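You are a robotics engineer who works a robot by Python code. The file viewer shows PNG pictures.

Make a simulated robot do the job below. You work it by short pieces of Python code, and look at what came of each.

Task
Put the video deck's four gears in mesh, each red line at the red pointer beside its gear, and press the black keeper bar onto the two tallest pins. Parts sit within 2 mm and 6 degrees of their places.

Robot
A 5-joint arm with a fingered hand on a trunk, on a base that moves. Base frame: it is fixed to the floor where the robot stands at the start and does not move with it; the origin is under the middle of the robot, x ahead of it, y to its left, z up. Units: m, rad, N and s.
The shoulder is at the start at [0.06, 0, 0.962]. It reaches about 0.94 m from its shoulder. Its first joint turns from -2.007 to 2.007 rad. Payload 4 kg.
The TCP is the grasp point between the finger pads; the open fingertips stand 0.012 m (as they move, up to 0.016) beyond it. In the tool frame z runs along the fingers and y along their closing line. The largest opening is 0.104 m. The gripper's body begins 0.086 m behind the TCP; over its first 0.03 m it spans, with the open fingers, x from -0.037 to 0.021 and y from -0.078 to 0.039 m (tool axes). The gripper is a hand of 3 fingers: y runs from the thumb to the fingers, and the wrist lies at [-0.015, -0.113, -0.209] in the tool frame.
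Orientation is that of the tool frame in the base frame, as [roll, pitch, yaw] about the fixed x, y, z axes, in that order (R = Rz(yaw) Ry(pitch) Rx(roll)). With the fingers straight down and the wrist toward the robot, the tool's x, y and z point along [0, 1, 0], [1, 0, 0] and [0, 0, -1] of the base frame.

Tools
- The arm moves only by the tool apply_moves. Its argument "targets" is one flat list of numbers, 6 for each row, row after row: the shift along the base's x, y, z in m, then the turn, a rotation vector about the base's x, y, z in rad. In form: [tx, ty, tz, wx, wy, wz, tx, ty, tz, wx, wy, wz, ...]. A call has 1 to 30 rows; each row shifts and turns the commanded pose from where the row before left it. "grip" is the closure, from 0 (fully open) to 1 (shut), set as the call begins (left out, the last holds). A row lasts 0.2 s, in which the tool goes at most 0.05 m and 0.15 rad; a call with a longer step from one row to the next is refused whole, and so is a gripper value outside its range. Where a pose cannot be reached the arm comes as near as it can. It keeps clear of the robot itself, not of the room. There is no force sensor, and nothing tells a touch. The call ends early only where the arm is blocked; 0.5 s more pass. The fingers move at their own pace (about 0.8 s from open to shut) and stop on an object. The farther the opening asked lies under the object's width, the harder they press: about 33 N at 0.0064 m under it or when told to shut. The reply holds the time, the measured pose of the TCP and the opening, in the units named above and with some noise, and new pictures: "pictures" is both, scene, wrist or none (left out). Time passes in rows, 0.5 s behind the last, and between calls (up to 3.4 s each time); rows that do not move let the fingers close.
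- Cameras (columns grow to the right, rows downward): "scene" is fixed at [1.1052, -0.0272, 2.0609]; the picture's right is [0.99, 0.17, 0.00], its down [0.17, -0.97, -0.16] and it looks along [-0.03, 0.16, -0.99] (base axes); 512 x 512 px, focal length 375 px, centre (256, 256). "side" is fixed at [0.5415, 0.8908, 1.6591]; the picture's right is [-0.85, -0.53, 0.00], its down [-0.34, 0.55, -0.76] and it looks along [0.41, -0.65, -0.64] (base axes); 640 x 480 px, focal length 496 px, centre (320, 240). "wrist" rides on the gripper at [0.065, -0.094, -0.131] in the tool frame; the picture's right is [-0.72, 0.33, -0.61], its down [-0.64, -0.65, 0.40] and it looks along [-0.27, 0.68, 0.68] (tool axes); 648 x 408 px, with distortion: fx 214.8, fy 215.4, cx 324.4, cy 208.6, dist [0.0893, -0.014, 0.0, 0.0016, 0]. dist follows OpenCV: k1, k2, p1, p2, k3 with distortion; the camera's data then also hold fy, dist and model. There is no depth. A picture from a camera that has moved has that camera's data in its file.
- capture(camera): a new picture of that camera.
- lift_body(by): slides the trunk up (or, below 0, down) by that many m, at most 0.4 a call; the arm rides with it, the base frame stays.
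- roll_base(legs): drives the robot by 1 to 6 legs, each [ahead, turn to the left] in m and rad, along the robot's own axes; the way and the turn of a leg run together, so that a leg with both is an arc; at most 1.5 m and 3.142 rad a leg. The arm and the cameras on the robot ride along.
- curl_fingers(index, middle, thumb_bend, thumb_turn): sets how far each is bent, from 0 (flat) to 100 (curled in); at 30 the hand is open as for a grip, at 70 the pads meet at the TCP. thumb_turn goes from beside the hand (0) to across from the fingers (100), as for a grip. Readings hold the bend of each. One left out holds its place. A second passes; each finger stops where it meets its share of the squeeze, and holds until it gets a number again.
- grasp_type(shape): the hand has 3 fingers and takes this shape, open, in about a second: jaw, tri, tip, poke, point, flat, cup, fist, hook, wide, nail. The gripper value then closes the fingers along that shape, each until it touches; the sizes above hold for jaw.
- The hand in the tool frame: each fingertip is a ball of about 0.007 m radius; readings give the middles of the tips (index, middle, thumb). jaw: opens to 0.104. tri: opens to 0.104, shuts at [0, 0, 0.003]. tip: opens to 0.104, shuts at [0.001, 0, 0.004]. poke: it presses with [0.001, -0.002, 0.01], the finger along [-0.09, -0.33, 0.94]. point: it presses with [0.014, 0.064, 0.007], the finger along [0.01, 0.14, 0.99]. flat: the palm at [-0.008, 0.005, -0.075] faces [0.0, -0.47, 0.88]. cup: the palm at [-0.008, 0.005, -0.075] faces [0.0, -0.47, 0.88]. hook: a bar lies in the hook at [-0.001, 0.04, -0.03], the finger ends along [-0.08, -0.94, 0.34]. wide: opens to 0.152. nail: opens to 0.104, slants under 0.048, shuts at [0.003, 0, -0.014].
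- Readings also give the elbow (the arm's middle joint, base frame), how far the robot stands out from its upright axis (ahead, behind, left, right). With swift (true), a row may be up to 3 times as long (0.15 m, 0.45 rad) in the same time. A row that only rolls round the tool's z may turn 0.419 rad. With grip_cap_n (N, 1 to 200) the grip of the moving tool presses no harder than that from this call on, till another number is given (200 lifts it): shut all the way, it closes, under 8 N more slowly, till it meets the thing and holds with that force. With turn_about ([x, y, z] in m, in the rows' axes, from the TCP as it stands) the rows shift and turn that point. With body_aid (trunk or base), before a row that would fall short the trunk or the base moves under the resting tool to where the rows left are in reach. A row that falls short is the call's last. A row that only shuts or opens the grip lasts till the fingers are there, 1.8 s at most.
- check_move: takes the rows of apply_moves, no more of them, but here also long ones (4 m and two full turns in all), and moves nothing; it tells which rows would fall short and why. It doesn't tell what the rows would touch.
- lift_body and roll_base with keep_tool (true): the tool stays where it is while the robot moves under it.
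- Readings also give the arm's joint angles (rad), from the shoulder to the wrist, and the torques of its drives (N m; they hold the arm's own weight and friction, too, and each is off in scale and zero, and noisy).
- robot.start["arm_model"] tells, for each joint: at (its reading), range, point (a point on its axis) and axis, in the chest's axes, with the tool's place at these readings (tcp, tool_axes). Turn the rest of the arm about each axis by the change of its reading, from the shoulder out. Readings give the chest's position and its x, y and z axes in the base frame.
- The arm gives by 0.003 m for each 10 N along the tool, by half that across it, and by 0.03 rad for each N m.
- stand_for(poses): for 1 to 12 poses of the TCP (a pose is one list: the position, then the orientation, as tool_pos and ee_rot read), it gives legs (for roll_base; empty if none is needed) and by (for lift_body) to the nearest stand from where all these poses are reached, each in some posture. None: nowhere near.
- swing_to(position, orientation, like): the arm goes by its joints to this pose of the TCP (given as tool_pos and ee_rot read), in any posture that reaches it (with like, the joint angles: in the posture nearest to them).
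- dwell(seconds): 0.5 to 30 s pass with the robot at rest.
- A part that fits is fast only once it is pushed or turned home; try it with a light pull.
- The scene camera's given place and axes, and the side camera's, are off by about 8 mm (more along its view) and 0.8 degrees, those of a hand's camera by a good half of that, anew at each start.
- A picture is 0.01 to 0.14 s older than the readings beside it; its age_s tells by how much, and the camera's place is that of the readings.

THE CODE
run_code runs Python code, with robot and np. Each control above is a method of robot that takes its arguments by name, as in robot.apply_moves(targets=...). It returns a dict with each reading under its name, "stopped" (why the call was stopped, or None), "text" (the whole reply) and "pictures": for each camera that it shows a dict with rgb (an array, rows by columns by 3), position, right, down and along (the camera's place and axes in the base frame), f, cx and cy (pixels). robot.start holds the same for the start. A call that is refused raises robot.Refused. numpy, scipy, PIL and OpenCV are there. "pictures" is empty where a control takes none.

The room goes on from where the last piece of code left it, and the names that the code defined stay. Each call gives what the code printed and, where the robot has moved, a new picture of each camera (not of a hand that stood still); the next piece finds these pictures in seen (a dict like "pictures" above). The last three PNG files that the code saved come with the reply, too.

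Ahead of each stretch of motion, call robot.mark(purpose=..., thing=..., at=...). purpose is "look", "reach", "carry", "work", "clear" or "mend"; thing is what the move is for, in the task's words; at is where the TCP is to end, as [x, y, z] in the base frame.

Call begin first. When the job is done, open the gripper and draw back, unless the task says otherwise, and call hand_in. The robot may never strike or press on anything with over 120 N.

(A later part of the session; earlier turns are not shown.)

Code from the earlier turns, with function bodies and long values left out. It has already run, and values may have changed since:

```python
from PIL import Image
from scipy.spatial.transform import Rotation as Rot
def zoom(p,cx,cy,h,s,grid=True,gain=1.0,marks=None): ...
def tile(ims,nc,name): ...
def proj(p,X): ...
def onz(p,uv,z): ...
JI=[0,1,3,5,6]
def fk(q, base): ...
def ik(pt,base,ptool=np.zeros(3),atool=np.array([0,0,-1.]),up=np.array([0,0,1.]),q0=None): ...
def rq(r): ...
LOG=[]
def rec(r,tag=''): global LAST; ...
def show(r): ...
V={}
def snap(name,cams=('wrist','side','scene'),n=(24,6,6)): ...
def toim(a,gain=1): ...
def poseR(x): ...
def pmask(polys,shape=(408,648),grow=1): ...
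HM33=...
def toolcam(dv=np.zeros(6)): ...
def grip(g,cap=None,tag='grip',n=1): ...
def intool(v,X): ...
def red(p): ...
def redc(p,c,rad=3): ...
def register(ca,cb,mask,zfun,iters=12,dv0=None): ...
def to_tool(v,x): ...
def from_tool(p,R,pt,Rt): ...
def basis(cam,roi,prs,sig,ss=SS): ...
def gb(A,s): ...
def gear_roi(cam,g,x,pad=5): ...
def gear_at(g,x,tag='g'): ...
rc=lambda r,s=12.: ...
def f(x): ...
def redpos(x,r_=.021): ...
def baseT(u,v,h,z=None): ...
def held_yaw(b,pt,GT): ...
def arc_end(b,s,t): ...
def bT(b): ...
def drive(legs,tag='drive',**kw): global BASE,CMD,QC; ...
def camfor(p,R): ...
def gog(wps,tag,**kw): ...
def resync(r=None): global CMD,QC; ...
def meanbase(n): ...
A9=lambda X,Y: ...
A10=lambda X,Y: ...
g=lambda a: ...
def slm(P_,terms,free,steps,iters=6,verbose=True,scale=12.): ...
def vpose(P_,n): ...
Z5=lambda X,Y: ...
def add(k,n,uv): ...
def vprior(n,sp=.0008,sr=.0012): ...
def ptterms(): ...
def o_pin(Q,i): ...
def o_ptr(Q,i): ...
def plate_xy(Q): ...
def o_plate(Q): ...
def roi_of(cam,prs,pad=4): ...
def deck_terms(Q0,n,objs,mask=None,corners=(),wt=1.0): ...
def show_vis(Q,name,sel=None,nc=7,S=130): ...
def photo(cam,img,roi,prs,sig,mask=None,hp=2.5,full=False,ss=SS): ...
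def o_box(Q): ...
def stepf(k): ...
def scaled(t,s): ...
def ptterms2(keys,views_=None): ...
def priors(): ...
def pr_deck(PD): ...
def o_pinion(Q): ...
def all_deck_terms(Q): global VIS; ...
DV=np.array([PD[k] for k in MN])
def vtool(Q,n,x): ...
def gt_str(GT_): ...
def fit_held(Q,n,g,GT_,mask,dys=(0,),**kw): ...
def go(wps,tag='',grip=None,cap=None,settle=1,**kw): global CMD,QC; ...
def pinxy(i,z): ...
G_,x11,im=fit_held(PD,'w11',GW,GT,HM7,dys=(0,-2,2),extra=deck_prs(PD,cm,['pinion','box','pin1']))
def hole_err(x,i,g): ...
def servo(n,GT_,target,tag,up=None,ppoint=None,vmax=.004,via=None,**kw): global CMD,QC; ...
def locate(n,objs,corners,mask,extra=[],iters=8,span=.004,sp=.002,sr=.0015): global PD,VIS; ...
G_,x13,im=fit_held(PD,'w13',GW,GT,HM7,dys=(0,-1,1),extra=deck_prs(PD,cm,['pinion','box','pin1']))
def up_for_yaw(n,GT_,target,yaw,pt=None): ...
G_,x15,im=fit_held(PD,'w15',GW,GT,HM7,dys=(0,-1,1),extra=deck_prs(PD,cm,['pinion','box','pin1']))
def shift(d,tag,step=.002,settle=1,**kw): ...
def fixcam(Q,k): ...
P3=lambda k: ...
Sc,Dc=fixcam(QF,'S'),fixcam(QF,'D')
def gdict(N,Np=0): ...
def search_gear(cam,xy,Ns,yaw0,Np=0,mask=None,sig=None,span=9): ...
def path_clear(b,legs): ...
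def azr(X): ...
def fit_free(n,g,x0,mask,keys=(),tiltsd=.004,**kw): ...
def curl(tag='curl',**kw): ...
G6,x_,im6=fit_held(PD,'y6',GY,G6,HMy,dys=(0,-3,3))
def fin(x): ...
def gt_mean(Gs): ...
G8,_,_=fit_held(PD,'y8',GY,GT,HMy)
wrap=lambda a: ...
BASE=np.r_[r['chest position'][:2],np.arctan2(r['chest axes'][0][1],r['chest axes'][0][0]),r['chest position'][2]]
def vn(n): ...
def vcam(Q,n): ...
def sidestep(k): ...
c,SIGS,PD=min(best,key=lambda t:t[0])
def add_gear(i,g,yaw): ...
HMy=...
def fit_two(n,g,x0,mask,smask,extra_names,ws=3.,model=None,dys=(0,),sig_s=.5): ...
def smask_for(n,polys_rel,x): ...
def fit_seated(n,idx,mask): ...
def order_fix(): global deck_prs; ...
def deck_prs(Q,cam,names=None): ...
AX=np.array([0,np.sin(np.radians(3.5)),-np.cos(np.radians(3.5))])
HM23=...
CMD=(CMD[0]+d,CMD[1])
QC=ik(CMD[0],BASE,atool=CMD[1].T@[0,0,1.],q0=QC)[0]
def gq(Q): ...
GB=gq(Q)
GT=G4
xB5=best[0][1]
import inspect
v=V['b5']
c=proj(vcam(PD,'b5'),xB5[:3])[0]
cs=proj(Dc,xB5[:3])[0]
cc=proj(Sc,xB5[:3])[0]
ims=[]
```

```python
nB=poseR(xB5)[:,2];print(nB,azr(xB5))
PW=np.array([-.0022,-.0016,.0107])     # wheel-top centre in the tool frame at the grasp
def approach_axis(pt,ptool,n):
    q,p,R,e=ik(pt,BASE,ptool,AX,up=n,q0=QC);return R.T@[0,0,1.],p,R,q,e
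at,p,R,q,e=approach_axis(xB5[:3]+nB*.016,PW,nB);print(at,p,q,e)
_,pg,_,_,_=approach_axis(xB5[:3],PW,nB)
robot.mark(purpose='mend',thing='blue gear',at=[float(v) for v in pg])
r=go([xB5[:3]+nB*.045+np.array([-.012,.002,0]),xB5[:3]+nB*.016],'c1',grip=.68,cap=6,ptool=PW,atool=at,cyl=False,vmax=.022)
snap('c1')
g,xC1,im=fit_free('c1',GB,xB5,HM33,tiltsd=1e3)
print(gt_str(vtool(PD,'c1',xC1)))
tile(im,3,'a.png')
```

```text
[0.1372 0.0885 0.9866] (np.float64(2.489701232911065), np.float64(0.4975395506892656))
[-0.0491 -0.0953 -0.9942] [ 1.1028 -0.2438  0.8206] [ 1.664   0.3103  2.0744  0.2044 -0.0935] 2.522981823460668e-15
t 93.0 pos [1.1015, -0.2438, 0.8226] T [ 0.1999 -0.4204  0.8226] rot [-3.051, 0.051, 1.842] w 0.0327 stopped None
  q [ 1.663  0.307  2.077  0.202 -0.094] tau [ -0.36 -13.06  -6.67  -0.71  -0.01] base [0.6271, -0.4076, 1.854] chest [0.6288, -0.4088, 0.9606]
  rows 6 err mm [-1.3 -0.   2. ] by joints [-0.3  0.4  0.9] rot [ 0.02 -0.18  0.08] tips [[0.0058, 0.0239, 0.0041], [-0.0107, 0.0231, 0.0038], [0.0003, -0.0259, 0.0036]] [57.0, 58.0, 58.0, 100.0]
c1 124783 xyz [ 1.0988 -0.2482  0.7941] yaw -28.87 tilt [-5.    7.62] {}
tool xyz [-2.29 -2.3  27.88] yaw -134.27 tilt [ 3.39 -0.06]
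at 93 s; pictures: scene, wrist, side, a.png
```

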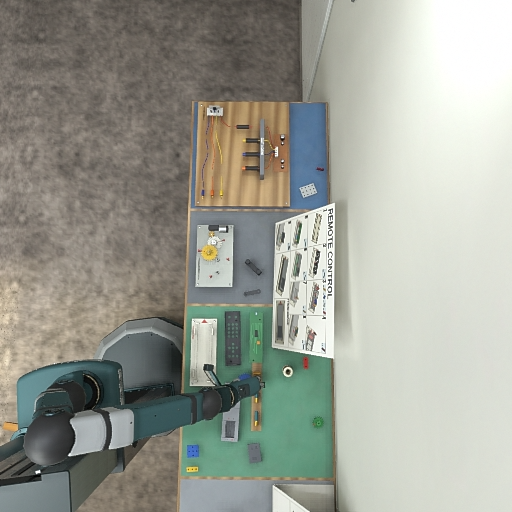

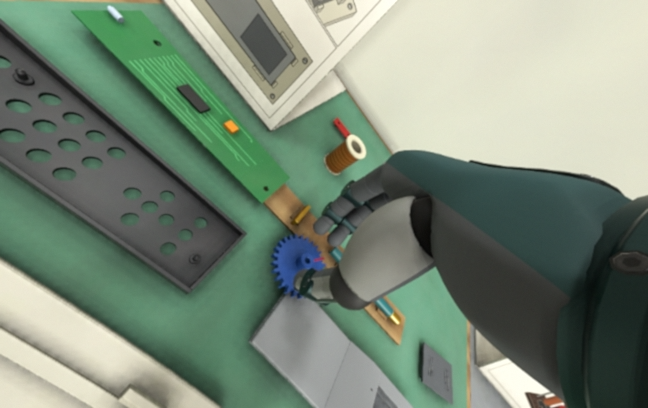

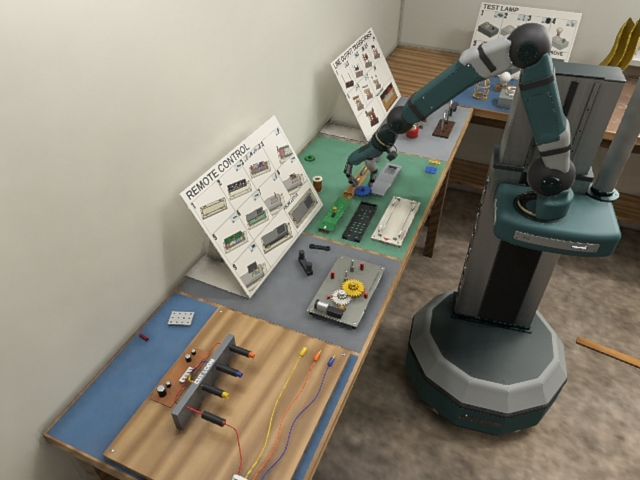

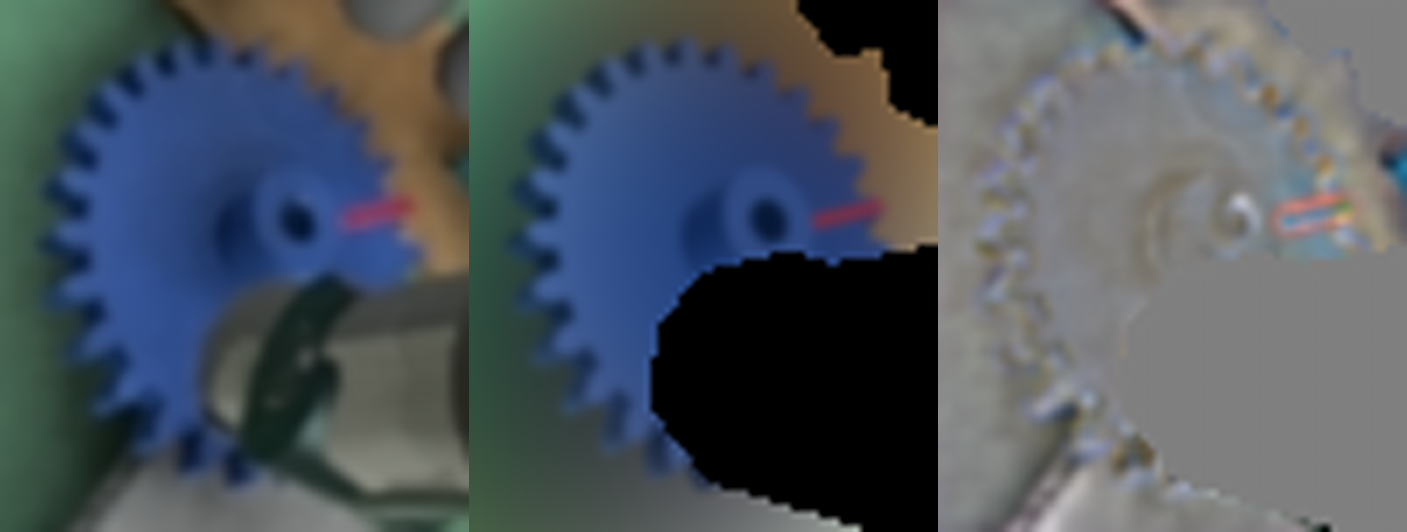

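```python
def descend(n,x,PW_,tag,g=.78,dz=0.,vmax=.005):
    p,R=vpose(PD,n);gt=vtool(PD,n,x);d=R@(gt[0]-(PW_+np.array([0,0,dz])));print('  move mm',(d*1e3).round(2))
    return go([CMD[0]+d],tag,atool=CMD[1].T@[0,0,1.],cyl=False,vmax=vmax,grip=g)
r=descend('c1',xC1,PW,'c2',dz=.0002)
snap('c2')
g,xC2,im=fit_free('c2',GB,xC1,HM23,tiltsd=1e3)
print(gt_str(vtool(PD,'c2',xC2)))
tile(im+[zoom(V['c2']['wrist'],310,255,45,5)],4,'a.png')
```

```text
move mm [ -1.93  -1.5  -16.81]
t 94.4 pos [1.1012, -0.2461, 0.8053] T [ 0.1992 -0.4226  0.8053] rot [-3.052, 0.051, 1.842] w 0.0232 stopped None
  q [ 1.667  0.339  2.093  0.154 -0.096] tau [ -1.11 -13.56  -6.78  -0.68   0.06] base [0.6271, -0.4076, 1.854] chest [0.6288, -0.4088, 0.9606]
  rows 6 err mm [ 0.3 -0.8  1.5] by joints [ 0.6 -0.4  0.4] rot [-0.04 -0.19  0.07] tips [[0.0056, 0.0175, 0.0036], [-0.0119, 0.0192, 0.0047], [-0.0002, -0.0186, 0.0027]] [62.0, 61.0, 62.0, 100.0]
c2 68126 xyz [ 1.0985 -0.2482  0.7937] yaw -28.73 tilt [-5.56  7.04] {}
tool xyz [-1.07 -2.44 10.89] yaw -134.04 tilt [2.97 0.59]
at 94 s; pictures: scene, wrist, side, a.png
```

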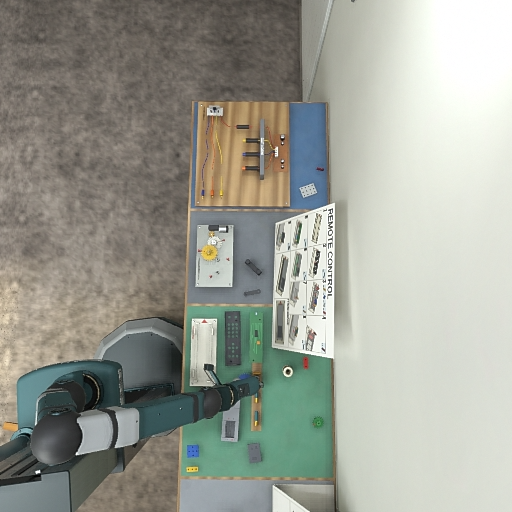

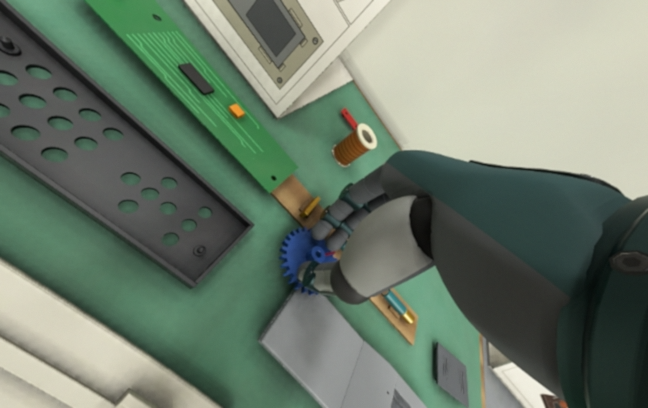

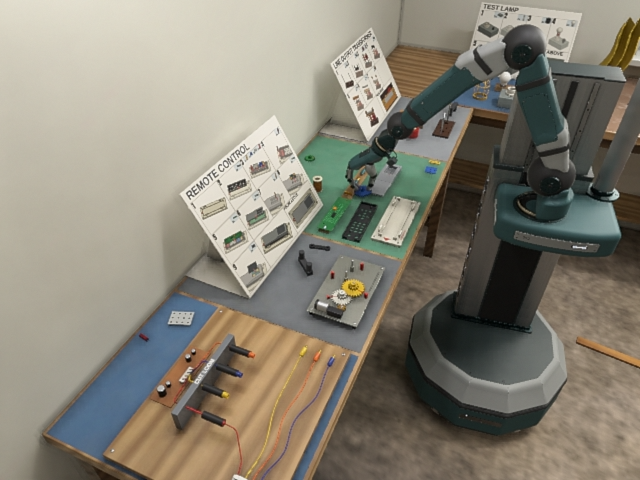

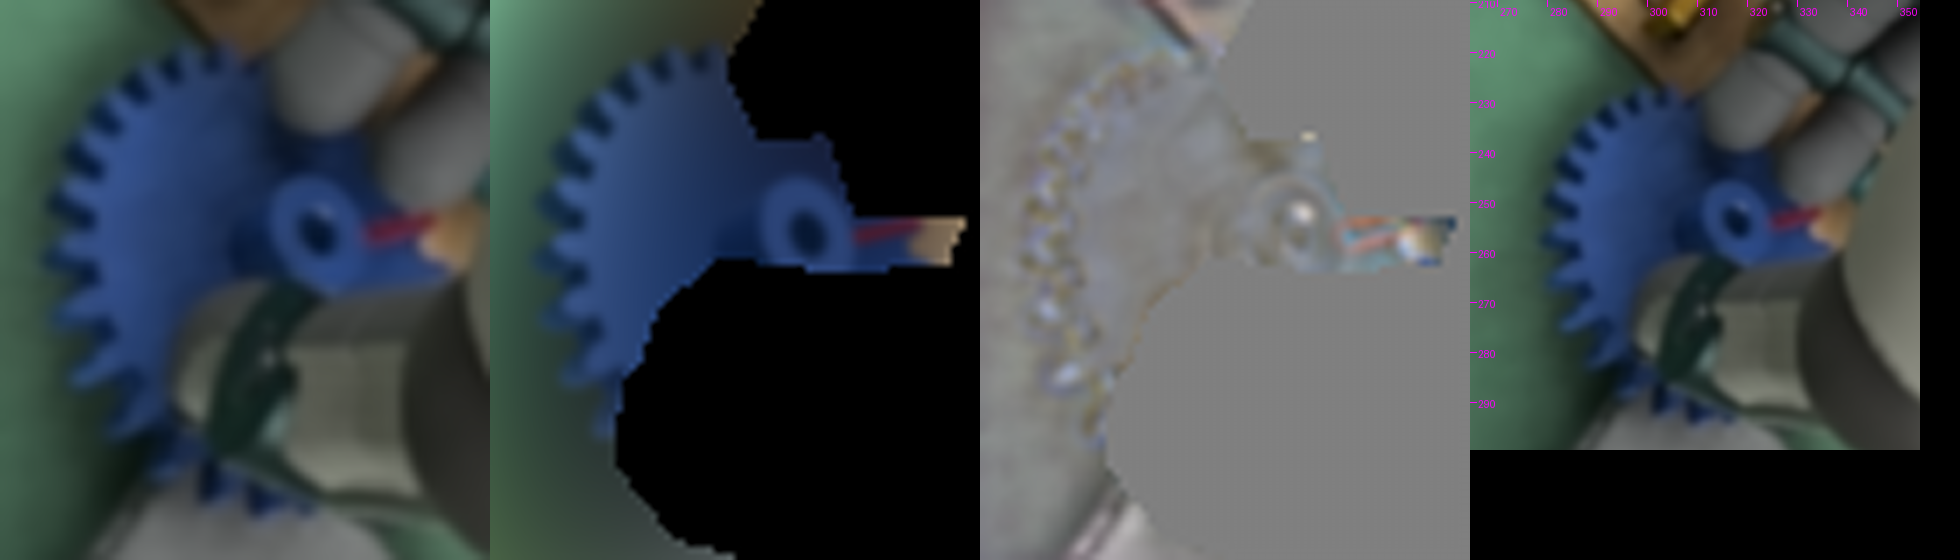

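```python
p,R=vpose(PD,'c2');d=R@np.array([.0014,-.0010,.0002])
r=go([CMD[0]+d],'c3a',atool=CMD[1].T@[0,0,1.],cyl=False,vmax=.005,settle=0)
r=grip(1.0,6,'c3')
snap('c3')
G3,x3,im=fit_held(PD,'c3',GB,(PW,vtool(PD,'c2',xC2)[1]),HMy,dys=(-4,0,4))
tile(im+[zoom(V['c3']['wrist'],310,255,45,5)],4,'a.png')
```

```text
t 94.8 pos [1.0986, -0.2444, 0.806] T [ 0.1969 -0.4205  0.806 ] rot [-3.052, 0.051, 1.842] w 0.0231 stopped None
  q [ 1.663  0.337  2.096  0.152 -0.094] tau [ -1.   -14.12  -6.59  -0.72   0.03] base [0.6271, -0.4076, 1.854] chest [0.6287, -0.4088, 0.9606]
  rows 1 err mm [-0.9 -0.2  2.4] by joints [0.9 0.4 0.8] rot [ 0.03 -0.24  0.06] tips [[0.0056, 0.0175, 0.0036], [-0.0119, 0.0192, 0.0047], [-0.0002, -0.0186, 0.0027]] [62.0, 61.0, 62.0, 100.0]
t 96.2 pos [1.0985, -0.2445, 0.806] T [ 0.1968 -0.4206  0.806 ] rot [-3.052, 0.051, 1.842] w 0.0063 stopped None
  q [ 1.663  0.337  2.096  0.152 -0.094] tau [ -0.77 -13.42  -6.77  -0.8    0.03] base [0.6271, -0.4076, 1.854] chest [0.6287, -0.4088, 0.9606]
  tips [[0.0061, 0.0077, 0.0026], [-0.0114, 0.0103, 0.0047], [0.0003, -0.011, 0.003]] [70.0, 68.0, 67.0, 100.0]
c3 99947 xyz [ 1.0975 -0.2484  0.7948] yaw -27.00 tilt [-10.25   5.34] tool xyz [-3.23 -3.16 10.1 ] yaw -132.68 tilt [2.66 5.59]
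at 96 s; pictures: scene, wrist, side, a.png
```

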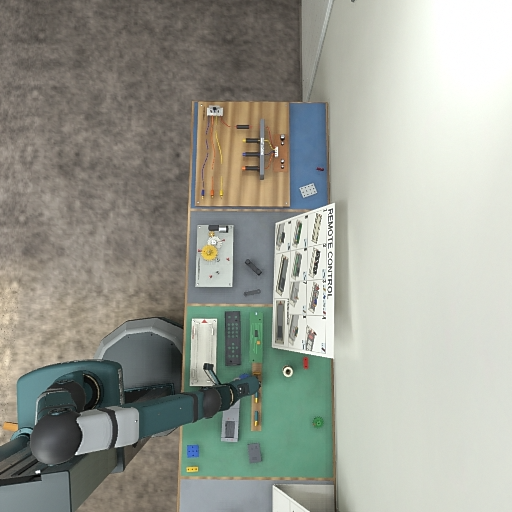

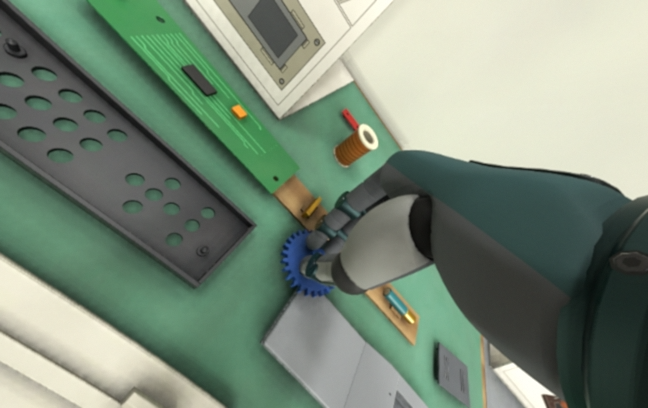

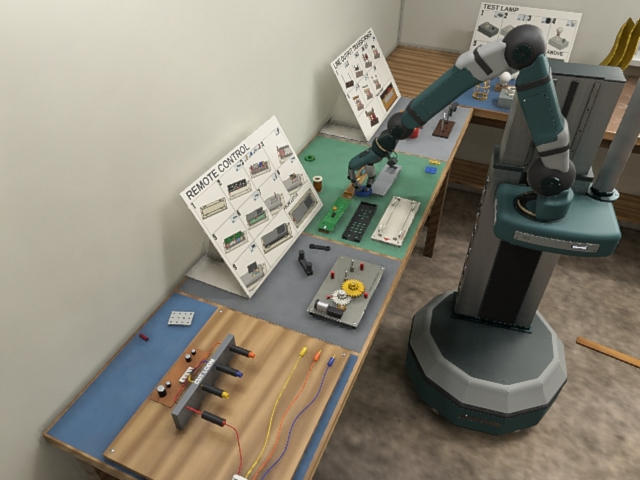

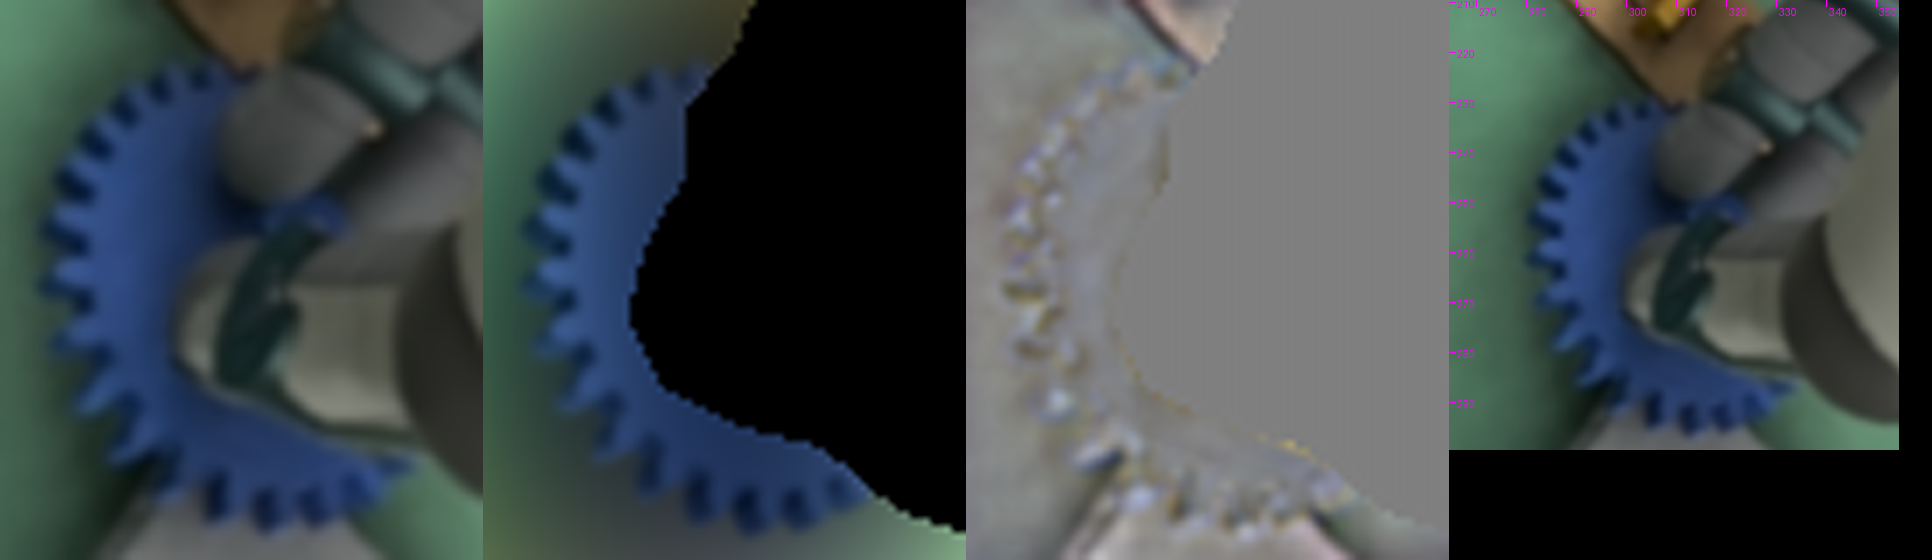

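```python
GT=G3
pc=CMD[0]+CMD[1]@GT[0]
robot.mark(purpose='carry',thing='blue gear',at=[float(PD['x3']),float(PD['y3']),float(PD['z0']+PD['hc3']+.005+.0105)])
r=gog([pc+nB*.008,pc+np.array([-.002,.004,.028])],'c4',vmax=.007,cyl=False)
snap('c4')
G4,x4,im=fit_held(PD,'c4',GB,GT,HMy,dys=(-3,0,3))
tile(im+[zoom(V['c4']['wrist'],310,255,45,5)],4,'a.png')
```

```text
t 97.9 pos [1.0971, -0.2431, 0.8336] T [ 0.1957 -0.419   0.8336] rot [3.091, -0.093, 1.638] w 0.0053 stopped None
  q [ 1.677  0.23   2.215 -0.003  0.147] tau [ -0.85 -11.65  -7.38  -0.72   0.02] base [0.6271, -0.4076, 1.854] chest [0.6289, -0.4088, 0.9606]
  rows 7 err mm [ 0.  -0.6  1.1] by joints [-0.1 -0.5  0.7] rot [-0.18 -0.1   0.2 ] tips [[0.0058, 0.0075, 0.003], [-0.0114, 0.0103, 0.0047], [0.0006, -0.0102, 0.0032]] [70.0, 67.0, 68.0, 100.0]
c4 188967 xyz [ 1.095  -0.2458  0.8215] yaw -47.64 tilt [-2.8   9.21] tool xyz [-3.79 -2.69 11.38] yaw -141.67 tilt [12.15  7.56]
at 98 s; pictures: scene, wrist, side
```

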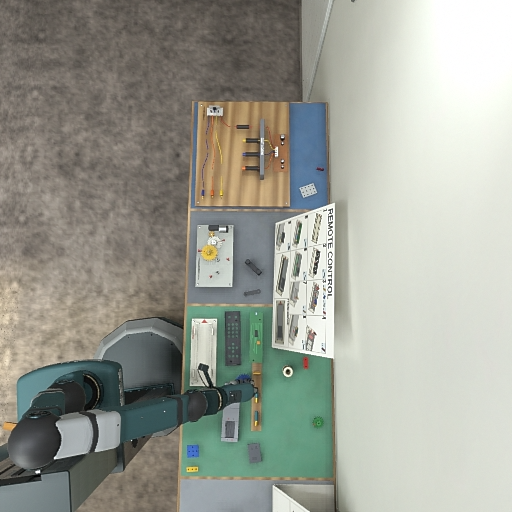

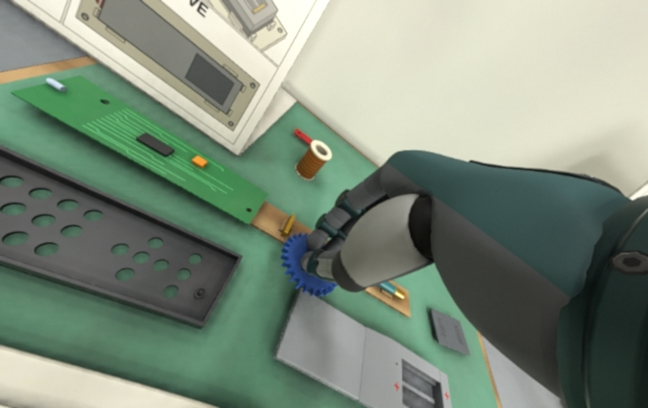

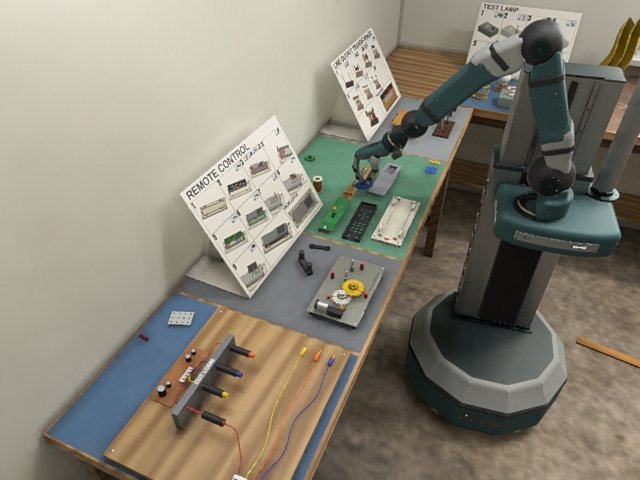

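```python
res_=[]
for tl in [(0,0),(4,0),(8,2),(-3,-4)]:
    G0=(GT[0],GT[1]@Rot.from_rotvec([0,0,0]).as_matrix())
    xx=from_tool(*vpose(PD,'c4'),*GT);xx[5]+=np.radians(tl[0]);xx[4]-=np.radians(tl[1])
    res_.append(fit_held(PD,'c4',GB,vtool(PD,'c4',xx),HMy,dys=(-7,-3.5,0,3.5)))
cs=proj(Dc,x4[:3])[0]
tile(im+[zoom(V['c4']['wrist'],310,255,45,6),zoom(V['c3']['wrist'],310,255,45,6),zoom(V['c4']['side'],cs[0],cs[1],22,12)],3,'b.png')
```

```text
c4 188201 xyz [ 1.0956 -0.2461  0.8204] yaw -47.59 tilt [-2.64  9.33] tool xyz [-4.18 -2.09 12.41] yaw -141.63 tilt [12.26  7.4 ]
c4 181773 xyz [ 1.0952 -0.2459  0.8211] yaw -47.64 tilt [-2.68  9.55] tool xyz [-3.91 -2.51 11.77] yaw -141.69 tilt [12.47  7.42]
c4 170340 xyz [ 1.0953 -0.2459  0.8208] yaw -47.54 tilt [-2.53  9.55] tool xyz [-3.97 -2.41 11.98] yaw -141.60 tilt [12.47  7.27]
c4 195122 xyz [ 1.0951 -0.2458  0.8212] yaw -47.58 tilt [-2.72  9.21] tool xyz [-3.86 -2.54 11.62] yaw -141.62 tilt [12.14  7.48]
at 98 s; pictures: b.png
```

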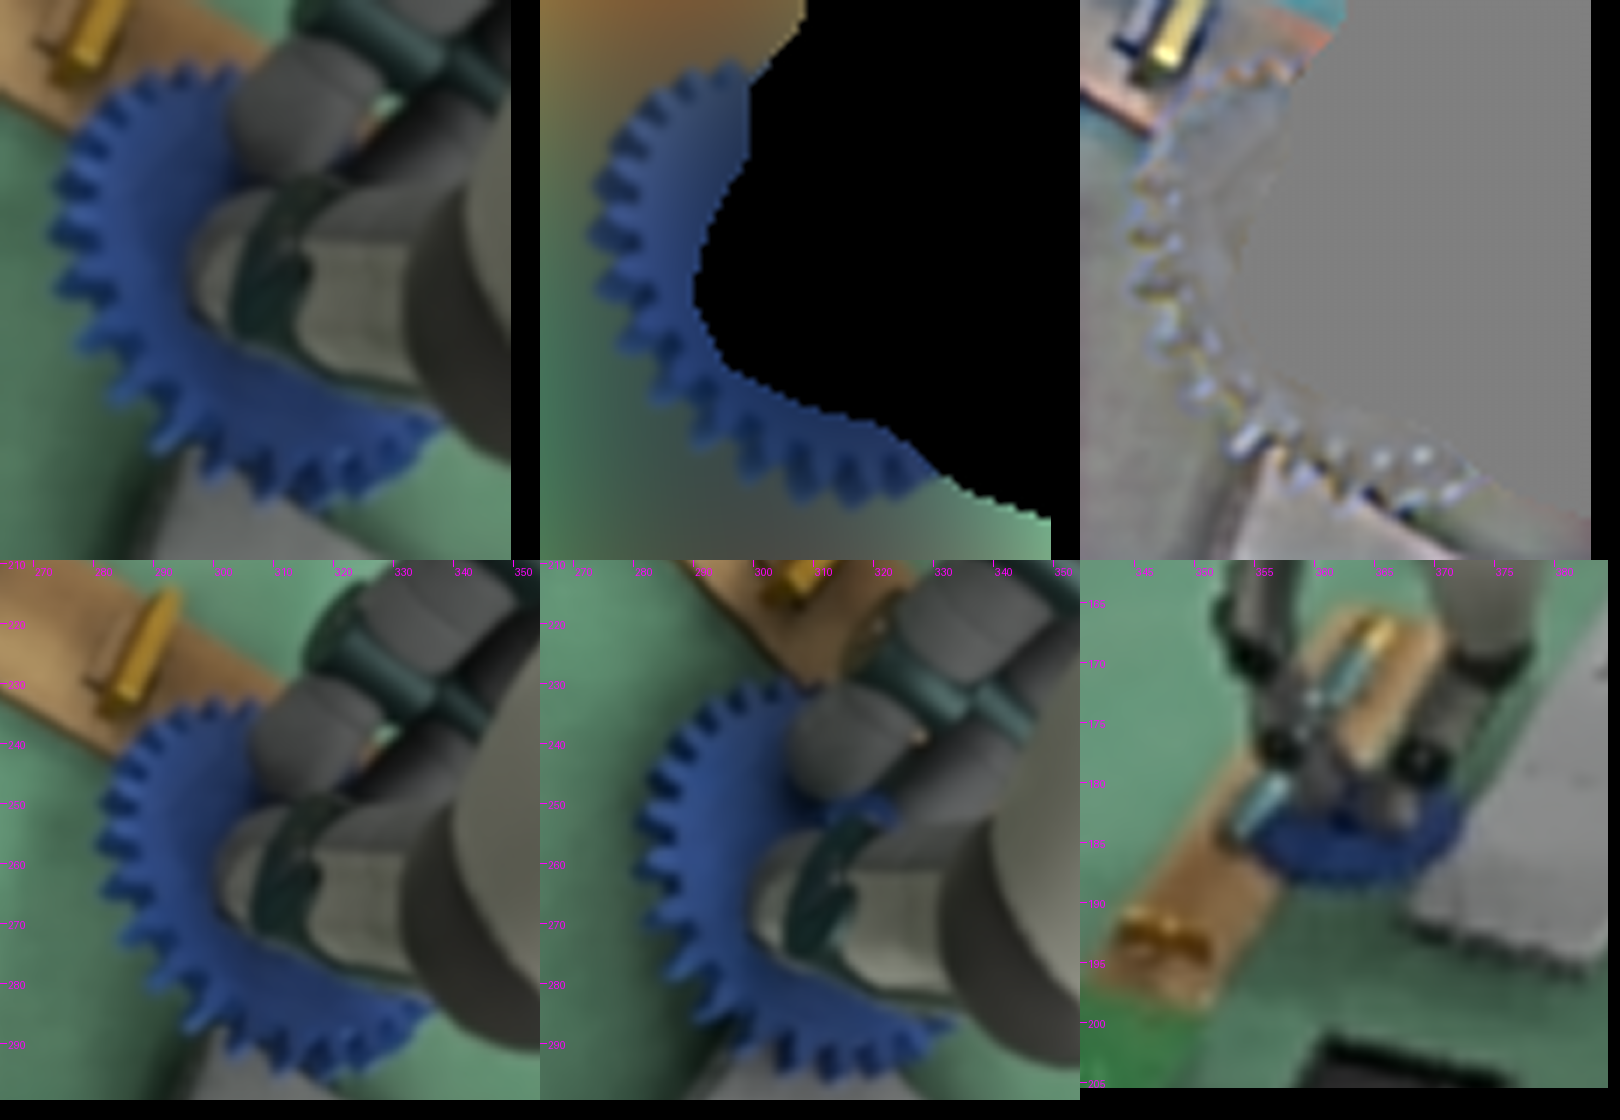

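```python
GT=res_[2][0]
r=rec(robot.dwell(seconds=1.5),'dwell');show(r);print(r['fingertips'],r['bend'])
snap('c5',n=(24,16,16))
G5,x5,im=fit_held(PD,'c5',GB,GT,HMy,dys=(0,1))
cs=proj(Dc,x5[:3])[0];cc=proj(Sc,x5[:3])[0]
d=V['c5']['wrist']['f32']-V['c4']['wrist']['f32']
tile([zoom(V['c4']['wrist'],310,255,45,6),zoom(V['c5']['wrist'],310,255,45,6),zoom({'f32':128+3*d},310,255,45,6),zoom(V['c5']['side'],cs[0],cs[1],22,12,gain=1.4),zoom(V['c5']['scene'],cc[0],cc[1],22,12,gain=1.2)],3,'a.png')
for n_,x_ in [('w11',x11),('w13',x13),('w15',x15)]: print(n_,gt_str(vtool(PD,n_,x_)))
print(gt_str(G6),gt_str(G8))
```

```text
t 99.4 pos [1.097, -0.2432, 0.8336] T [ 0.1955 -0.4191  0.8336] rot [3.095, -0.094, 1.637] w 0.0 stopped None
  q [ 1.677  0.23   2.213 -0.002  0.147] tau [ -0.89 -11.93  -6.85  -0.83   0.01] base [0.6271, -0.4076, 1.854] chest [0.6288, -0.4088, 0.9606]
[[0.0061, 0.0052, 0.0043], [-0.0106, 0.003, 0.0035], [-0.0006, -0.0042, 0.003]] [70.0, 71.0, 70.0, 100.0]
c5 307679 xyz [ 1.0932 -0.2448  0.8239] yaw -50.24 tilt [-4.38 12.22] tool xyz [-2.58 -5.06  9.57] yaw -144.39 tilt [15.32  8.92]
w11 tool xyz [-2.5   1.73 18.62] yaw -134.39 tilt [ -0.94 -11.32]
w13 tool xyz [-2.17  1.04 17.62] yaw -134.77 tilt [ -0.99 -11.14]
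w15 tool xyz [-2.17  1.48 17.68] yaw -135.61 tilt [ -2.75 -11.79]
tool xyz [-1.83 -1.69 17.95] yaw 20.84 tilt [ 0.87 -1.01] tool xyz [-1.52 -2.43 18.5 ] yaw 27.31 tilt [ 3.89 -1.56]
at 99 s; pictures: scene, wrist, side, a.png
```

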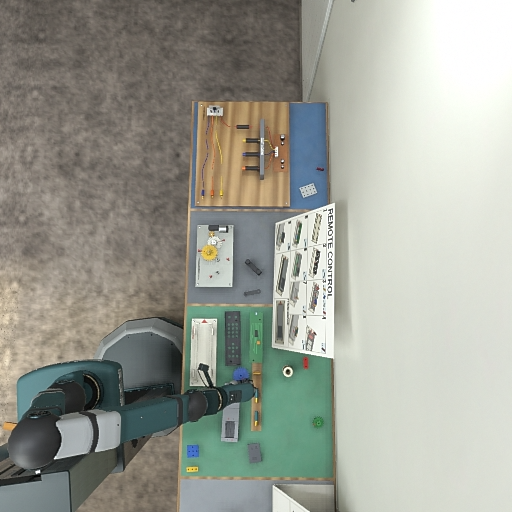

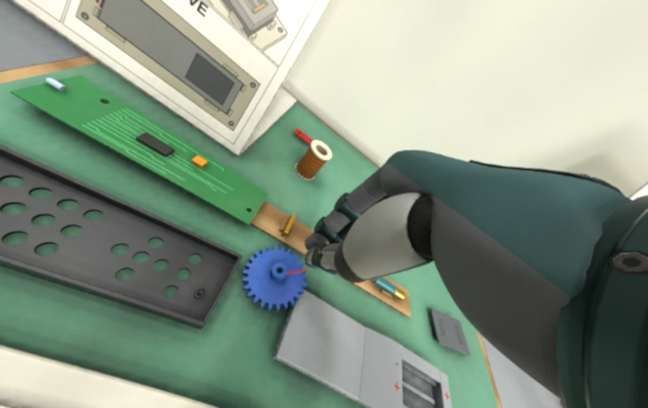

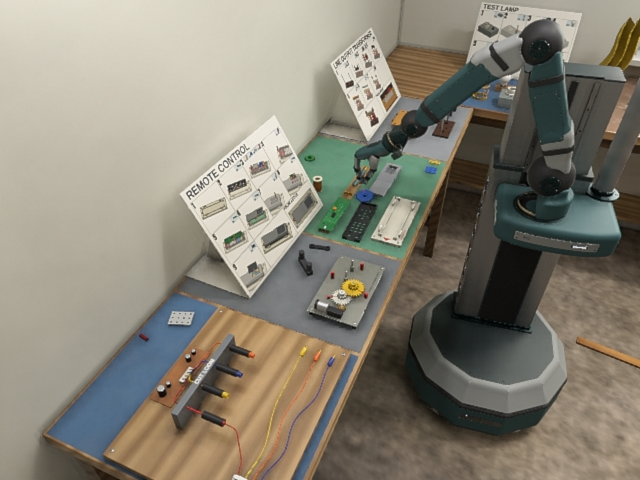

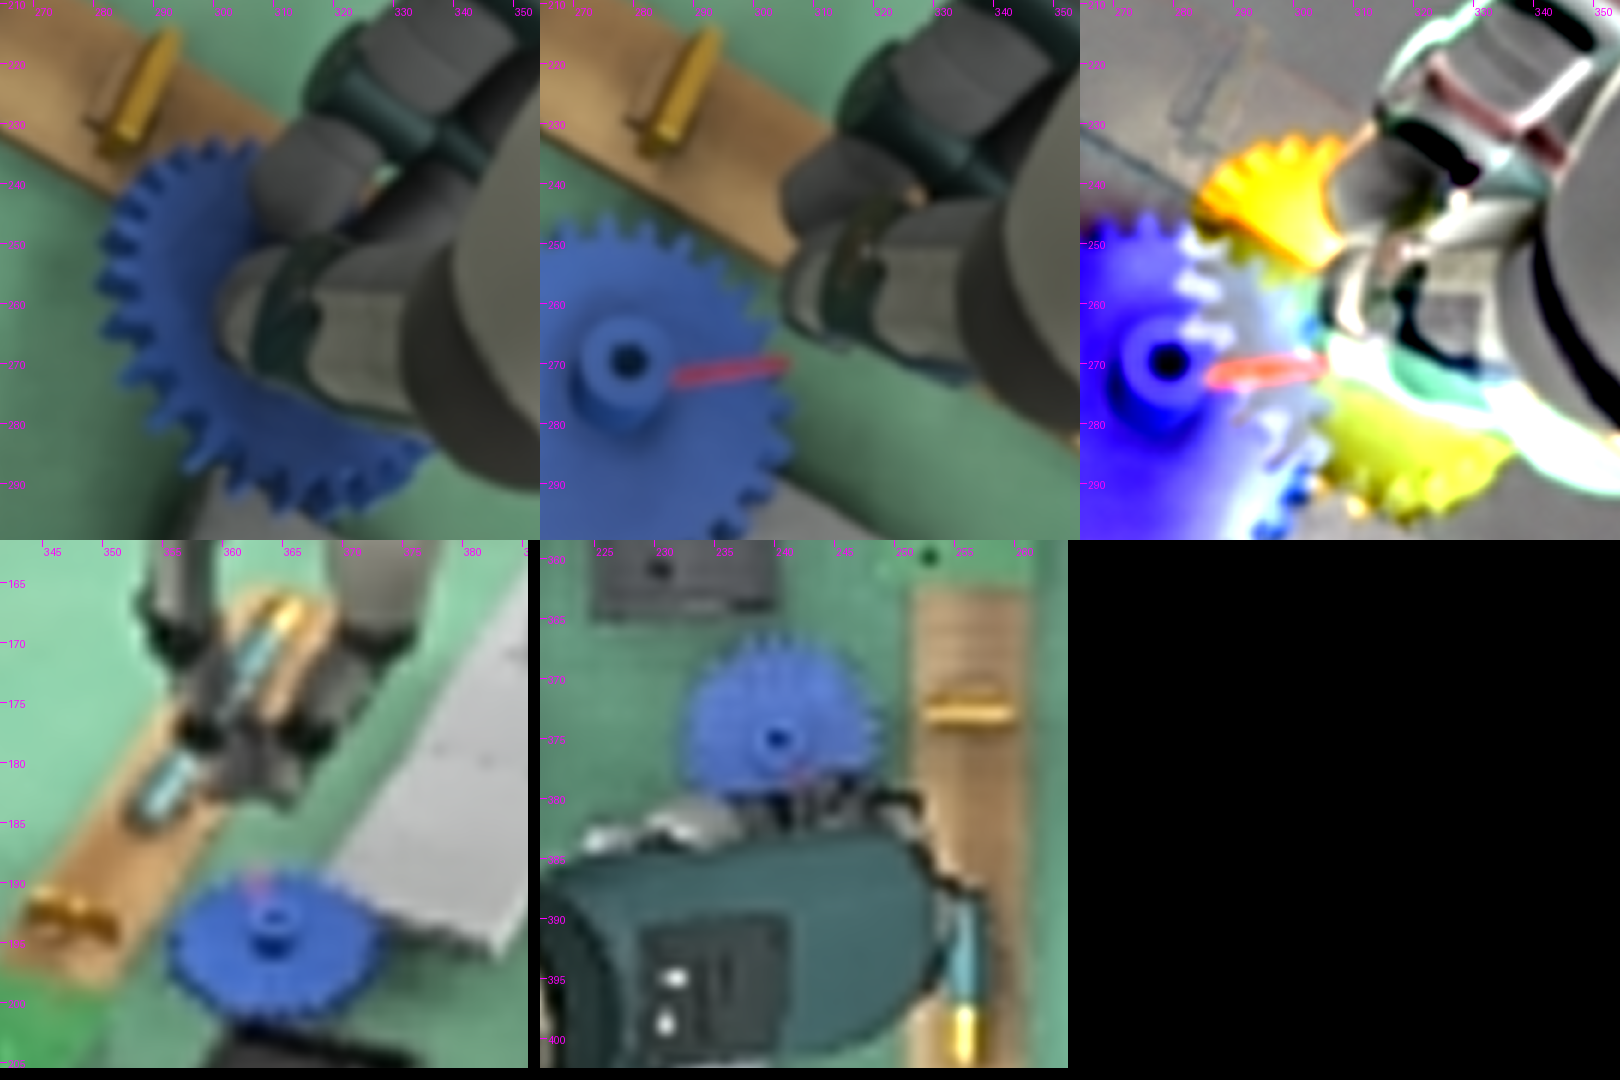

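```python
for tag,r in LOG:
    if tag in('w3','w4','w5','lift','y1','y2','y3','curl','y5','y7','b1','b2','b3','b4','c1','c2','c3a','c3','c4','grip'):
        print(tag.ljust(6),r['t'],np.round(r['tool_pos'],4),rq(r),np.array(r['joint torques'])[JI])
print()
for n in V:
    if n=='start' or 'cmd' not in V[n]: continue
    v=V[n];p,R=fk(rq(v['read']),v['base'])
    print(n.ljust(4),'cmd',v['cmd'][0].round(4),'fk-cmd',((p-v['cmd'][0])*1e3).round(1),'read-cmd',((np.array(v['read']['tool_pos'])-v['cmd'][0])*1e3).round(1),'corr',(np.array([PD.get(k,0) for k in vn(n)[:3]])*1e3).round(1))
print('DV',DV)
t=toolcam(DV);print(t['position'],t['along'])
cm=vcam(PD,'c5');P0=onz(cm,(279,270),0.795);print(P0)
```

```text
w3     13.5 [1.0539 0.2595 0.8209] [1.826 0.464 1.873 0.162 0.003] [ -0.67 -16.23  -7.07  -0.8    0.02]
w4     14.6 [1.0016 0.2801 0.8197] [1.798 0.34  2.077 0.077 0.005] [ -1.18 -13.48  -7.26  -0.69   0.05]
w5     15.7 [0.9989 0.2825 0.8033] [1.792 0.372 2.091 0.033 0.003] [ -1.11 -13.67  -6.82  -0.83   0.06]
grip   17.5 [1.0001 0.2813 0.8028] [1.794 0.37  2.091 0.031 0.002] [ -0.49 -13.31  -5.88  -0.53   0.  ]
lift   19.3 [0.9993 0.2806 0.8634] [1.794 0.257 2.046 0.192 0.002] [ -0.83 -12.64  -7.8   -0.71   0.02]
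grip   35.7 [0.9178 0.1829 0.8205] [ 0.822  0.565  1.695  0.236 -0.297] [ -0.72 -17.85  -7.54  -0.63   0.04]
y1     50.1 [1.1503 0.651  0.8376] [1.384 0.747 1.33  0.417 0.007] [ -1.27 -21.13  -8.41  -0.68  -0.02]
y2     51.3 [1.1963 0.6293 0.8239] [ 1.361  0.923  1.047  0.529 -0.005] [ -1.17 -23.37  -8.23  -0.79   0.08]
y3     52.5 [1.1952 0.629  0.8045] [ 1.361  0.944  1.066  0.487 -0.007] [ -0.84 -22.92  -8.02  -0.81   0.  ]
curl   53.8 [1.1952 0.629  0.8048] [ 1.361  0.944  1.066  0.487 -0.007] [ -0.91 -22.89  -8.35  -0.77   0.04]
y5     55.3 [1.1969 0.6282 0.804 ] [ 1.361  0.955  1.045  0.497 -0.005] [ -1.03 -22.64  -8.54  -0.68   0.04]
grip   56.8 [1.1966 0.6283 0.8044] [ 1.361  0.955  1.047  0.496 -0.007] [ -0.66 -22.15  -7.4   -0.51  -0.03]
y7     58.3 [1.1923 0.6308 0.8434] [ 1.363  0.89   1.052  0.555 -0.007] [ -0.85 -22.41  -8.84  -0.73   0.05]
grip   79.9 [0.9127 0.1458 0.8314] [ 0.852  0.429  1.922  0.072 -0.052] [ -0.85 -15.51  -7.42  -0.81   0.04]
b1     84.5 [ 1.2042 -0.301   0.8399] [ 1.798  0.463  1.808  0.223 -0.007] [ -0.58 -16.48  -7.33  -0.82  -0.01]
b2     85.6 [ 1.2401 -0.2791  0.809 ] [ 1.765  0.606  1.665  0.227 -0.007] [ -0.99 -18.61  -7.18  -0.81   0.07]
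b3     86.9 [ 1.2413 -0.2786  0.7991] [ 1.763  0.613  1.723  0.093 -0.002] [ -0.98 -16.18  -6.55  -0.42   0.  ]
b4     88.9 [ 1.2412 -0.2786  0.7992] [ 1.763  0.613  1.723  0.093 -0.002] [ -0.7  -17.99  -7.    -0.75   0.03]
c1     93.0 [ 1.1015 -0.2438  0.8226] [ 1.663  0.307  2.077  0.202 -0.094] [ -0.36 -13.06  -6.67  -0.71  -0.01]
c2     94.4 [ 1.1012 -0.2461  0.8053] [ 1.667  0.339  2.093  0.154 -0.096] [ -1.11 -13.56  -6.78  -0.68   0.06]
c3a    94.8 [ 1.0986 -0.2444  0.806 ] [ 1.663  0.337  2.096  0.152 -0.094] [ -1.   -14.12  -6.59  -0.72   0.03]
c3     96.2 [ 1.0985 -0.2445  0.806 ] [ 1.663  0.337  2.096  0.152 -0.094] [ -0.77 -13.42  -6.77  -0.8    0.03]
c4     97.9 [ 1.0971 -0.2431  0.8336] [ 1.677  0.23   2.215 -0.003  0.147] [ -0.85 -11.65  -7.38  -0.72   0.02]

w1   cmd [0.8556 0.2937 0.92  ] fk-cmd [-1.3  0.3 -0.1] read-cmd [-0.9  0.2  0.2] corr [ 0.3 -0.2  0.2]
w2   cmd [0.9996 0.2622 0.845 ] fk-cmd [ 0.3 -1.4 -0.1] read-cmd [-1.4 -1.  -1.3] corr [-0.1  0.8 -1.1]
w3   cmd [1.0545 0.259  0.82  ] fk-cmd [-1.1 -1.3  0.7] read-cmd [-0.6  0.5  0.9] corr [-0.2  0.1 -0.3]
w4   cmd [1.0009 0.279  0.8193] fk-cmd [-0.   0.4  0.8] read-cmd [0.7 1.1 0.4] corr [ 0.2 -0.  -0.2]
w5   cmd [0.9993 0.2813 0.803 ] fk-cmd [-0.3  1.4  0.2] read-cmd [-0.4  1.2  0.3] corr [-0.1 -0.3 -0.1]
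w6   cmd [0.9993 0.2813 0.803 ] fk-cmd [0.4 0.2 1.5] read-cmd [ 0.8 -0.  -0.2] corr [0. 0. 0.]
w7   cmd [0.9993 0.2813 0.863 ] fk-cmd [ 1.1  0.1 -0.2] read-cmd [-0.  -0.7  0.4] corr [-0.3 -0.   0.4]
w8   cmd [ 1.1374 -0.3187  0.8019] fk-cmd [ 0.7  1.8 60.6] read-cmd [ 0.6 -0.1 60.5] corr [0. 0. 0.]
w9   cmd [1.0259 0.0306 0.8698] fk-cmd [ 3.5  1.4 60.9] read-cmd [ 3.   0.8 61.2] corr [ 0.6 -0.1  0.9]
w10  cmd [0.981  0.1338 0.8668] fk-cmd [ 1.6  0.9 61.5] read-cmd [ 1.6  0.3 61. ] corr [-0.3 -0.2  0. ]
w11  cmd [0.9171 0.1831 0.8493] fk-cmd [ 0.   1.9 -0.8] read-cmd [ 0.4  2.2 -1. ] corr [-0.2  1.3  0.6]
w12  cmd [0.9174 0.1821 0.8477] fk-cmd [0. 0. 0.] read-cmd [-0.7  1.1 -0.6] corr [-1.2  2.9  0.8]
w13  cmd [0.9186 0.1811 0.8448] fk-cmd [-0.2  0.8  0.2] read-cmd [-0.6  1.7  1.2] corr [-0.8  2.3  0.9]
w14  cmd [0.9185 0.1802 0.8389] fk-cmd [-0.1  0.5 -0.3] read-cmd [-1.2  1.2 -0.7] corr [-0.7  2.5  1. ]
w15  cmd [0.9186 0.1804 0.8283] fk-cmd [-0.4  0.1  0.3] read-cmd [-1.8  1.3  0.7] corr [-0.8  2.7  0.5]
w16  cmd [0.9186 0.1804 0.8202] fk-cmd [0.1 0.9 1.7] read-cmd [-1.1  2.8  2.2] corr [-1.2  1.7  0.2]
w17  cmd [0.9226 0.1684 0.8702] fk-cmd [-0.   0.1  0.4] read-cmd [-1.3  2.2  0.3] corr [-1.6  2.7  0.6]
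y0   cmd [1.0562 0.8173 0.9246] fk-cmd [-0.5  0.9  0.7] read-cmd [-0.2  3.6  2.3] corr [0. 0. 0.]
y1   cmd [1.1497 0.6502 0.8364] fk-cmd [0. 0. 0.] read-cmd [0.6 0.8 1.2] corr [0. 0. 0.]
y2   cmd [1.1944 0.6295 0.8208] fk-cmd [-0.1 -0.6  2.2] read-cmd [ 1.9 -0.2  3.1] corr [0. 0. 0.]
y3   cmd [1.1947 0.63   0.8008] fk-cmd [-0.8 -0.8  2.6] read-cmd [ 0.5 -1.   3.7] corr [0. 0. 0.]
y4   cmd [1.1947 0.63   0.8008] fk-cmd [-0.8 -0.8  2.6] read-cmd [ 0.5 -1.   4. ] corr [0. 0. 0.]
y5   cmd [1.197  0.6279 0.8004] fk-cmd [-0.9 -0.7  3.1] read-cmd [-0.1  0.3  3.6] corr [0. 0. 0.]
y6   cmd [1.197  0.6279 0.8004] fk-cmd [-1.3 -0.5  2.3] read-cmd [-0.4  0.4  4. ] corr [0. 0. 0.]
y7   cmd [1.1934 0.6313 0.8404] fk-cmd [-2.1 -1.5  1.9] read-cmd [-1.1 -0.5  3. ] corr [0. 0. 0.]
y8   cmd [0.8523 0.6273 0.93  ] fk-cmd [-0.5  0.   1.5] read-cmd [0.9 0.8 2.4] corr [0. 0. 0.]
y9   cmd [ 1.1189 -0.1658  0.9309] fk-cmd [-0.2 -0.4  1.5] read-cmd [-0.5 -0.3  0.8] corr [0. 0. 0.]
y10  cmd [0.979  0.0986 0.8803] fk-cmd [ 1.7 -0.   0.7] read-cmd [1.8 0.5 1.2] corr [0. 0. 0.]
y11  cmd [0.9124 0.1478 0.8565] fk-cmd [ 0.3 -0.2  1.1] read-cmd [-0.8  1.   2.7] corr [-0.8  1.8  1.5]
y12  cmd [0.9119 0.1474 0.8466] fk-cmd [0.5 0.  1.1] read-cmd [-0.2 -0.   2.3] corr [-1.   0.9  1.3]
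y13  cmd [0.912  0.1479 0.8284] fk-cmd [ 1.1 -1.5  1.4] read-cmd [ 0.6 -1.8  2.8] corr [-1.3  1.5  1.9]
y14  cmd [0.924  0.1279 0.8734] fk-cmd [ 0.3 -1.1  0.8] read-cmd [-0.4 -0.7  1.6] corr [-1.2  0.7  1.8]
b1   cmd [ 1.2032 -0.301   0.838 ] fk-cmd [ 1.  -1.   0.5] read-cmd [ 1.  -0.   1.9] corr [0. 0. 0.]
b2   cmd [ 1.2398 -0.2776  0.8077] fk-cmd [ 0.4 -1.4  1. ] read-cmd [ 0.3 -1.5  1.3] corr [0. 0. 0.]
b3   cmd [ 1.2421 -0.2763  0.7949] fk-cmd [ 0.3 -1.   1.8] read-cmd [-0.8 -2.3  4.2] corr [0. 0. 0.]
b4   cmd [ 1.2421 -0.2763  0.7958] fk-cmd [ 0.3 -1.   0.9] read-cmd [-0.9 -2.3  3.4] corr [0. 0. 0.]
b5   cmd [ 1.0437 -0.237   0.8759] fk-cmd [ 0.4 -1.5  1.1] read-cmd [-0.5 -1.1  2.1] corr [0. 0. 0.]
c1   cmd [ 1.1028 -0.2438  0.8206] fk-cmd [-0.3  0.4  0.9] read-cmd [-1.3 -0.   2. ] corr [0. 0. 0.]
c2   cmd [ 1.1009 -0.2453  0.8038] fk-cmd [ 0.6 -0.4  0.4] read-cmd [ 0.3 -0.8  1.5] corr [0. 0. 0.]
c3   cmd [ 1.0995 -0.2442  0.8036] fk-cmd [0.9 0.4 0.8] read-cmd [-1.  -0.3  2.4] corr [0. 0. 0.]
c4   cmd [ 1.0971 -0.2425  0.8325] fk-cmd [-0.1 -0.5  0.7] read-cmd [ 0.  -0.6  1.1] corr [0. 0. 0.]
c5   cmd [ 1.0971 -0.2425  0.8325] fk-cmd [ 0.5 -0.4  1.4] read-cmd [-0.1 -0.7  1.1] corr [0. 0. 0.]
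DV [-0.0007 -0.     -0.0011 -0.004   0.0082  0.004 ]
[ 0.0643 -0.094  -0.1321] [-0.2667  0.6852  0.6778]
[ 1.0853 -0.2308  0.795 ]
at 99 s; pictures: none, as the robot has not moved
```

```python
def gam(p,g=.6): return {'f32':255*(np.clip(p['f32'],0,255)/255)**g}
st=V['start']['wrist'];print(st.keys())
t=toolcam(DV)
print(proj(t,np.array([[.006,.058,.0033],[-.011,.058,.004],[0,-.059,.0017]])))
u=proj(t,np.array([[0,-.059,.0017]]))[0];u2=proj(t,np.array([[0,.058,.0017]]))[0]
tile([zoom(gam(st),u[0]+12,u[1],36,9),zoom(gam(st),u2[0]+8,u2[1],36,9),zoom(gam(V['b5']['wrist']),322,252,36,9),zoom(gam(V['c5']['wrist']),322,252,36,9),zoom(gam(V['y0']['wrist']),318,255,46,7),zoom(gam(V['y14']['wrist']),318,255,46,7)],3,'a.png')
nomask=np.ones((408,648),np.float32)
mk5=pmask([[(303,240),(310,232),(340,225),(360,300),(325,275),(308,268),(304,260)]],grow=1)
cm=vcam(PD,'c5');best=[]
for yw in(-50,-55,-60):
    x0=np.r_[P0[:2],0.7865,np.radians(yw),0,0];best.append(fit_free('c5',GB,x0,mk5,tiltsd=1e3))
tile([i for b in best for i in b[2]],3,'b.png')
```

```text
dict_keys(['position', 'right', 'down', 'along', 'f', 'cx', 'cy', 'fy', 'dist', 'model', 'age_s', 'rgb', 'f32'])
[[332.5402 201.2556]
 [344.1802 212.4322]
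 [284.4996 330.6784]]
c5 381267 xyz [ 1.0856 -0.2321  0.7871] yaw -49.45 tilt [-4.64 -3.19] {}
c5 329743 xyz [ 1.0851 -0.2314  0.7875] yaw -60.25 tilt [-4.47 -3.09] {}
c5 257767 xyz [ 1.0838 -0.2319  0.7896] yaw -63.51 tilt [-10.1   -1.61] {}
at 99 s; pictures: a.png, b.png
```

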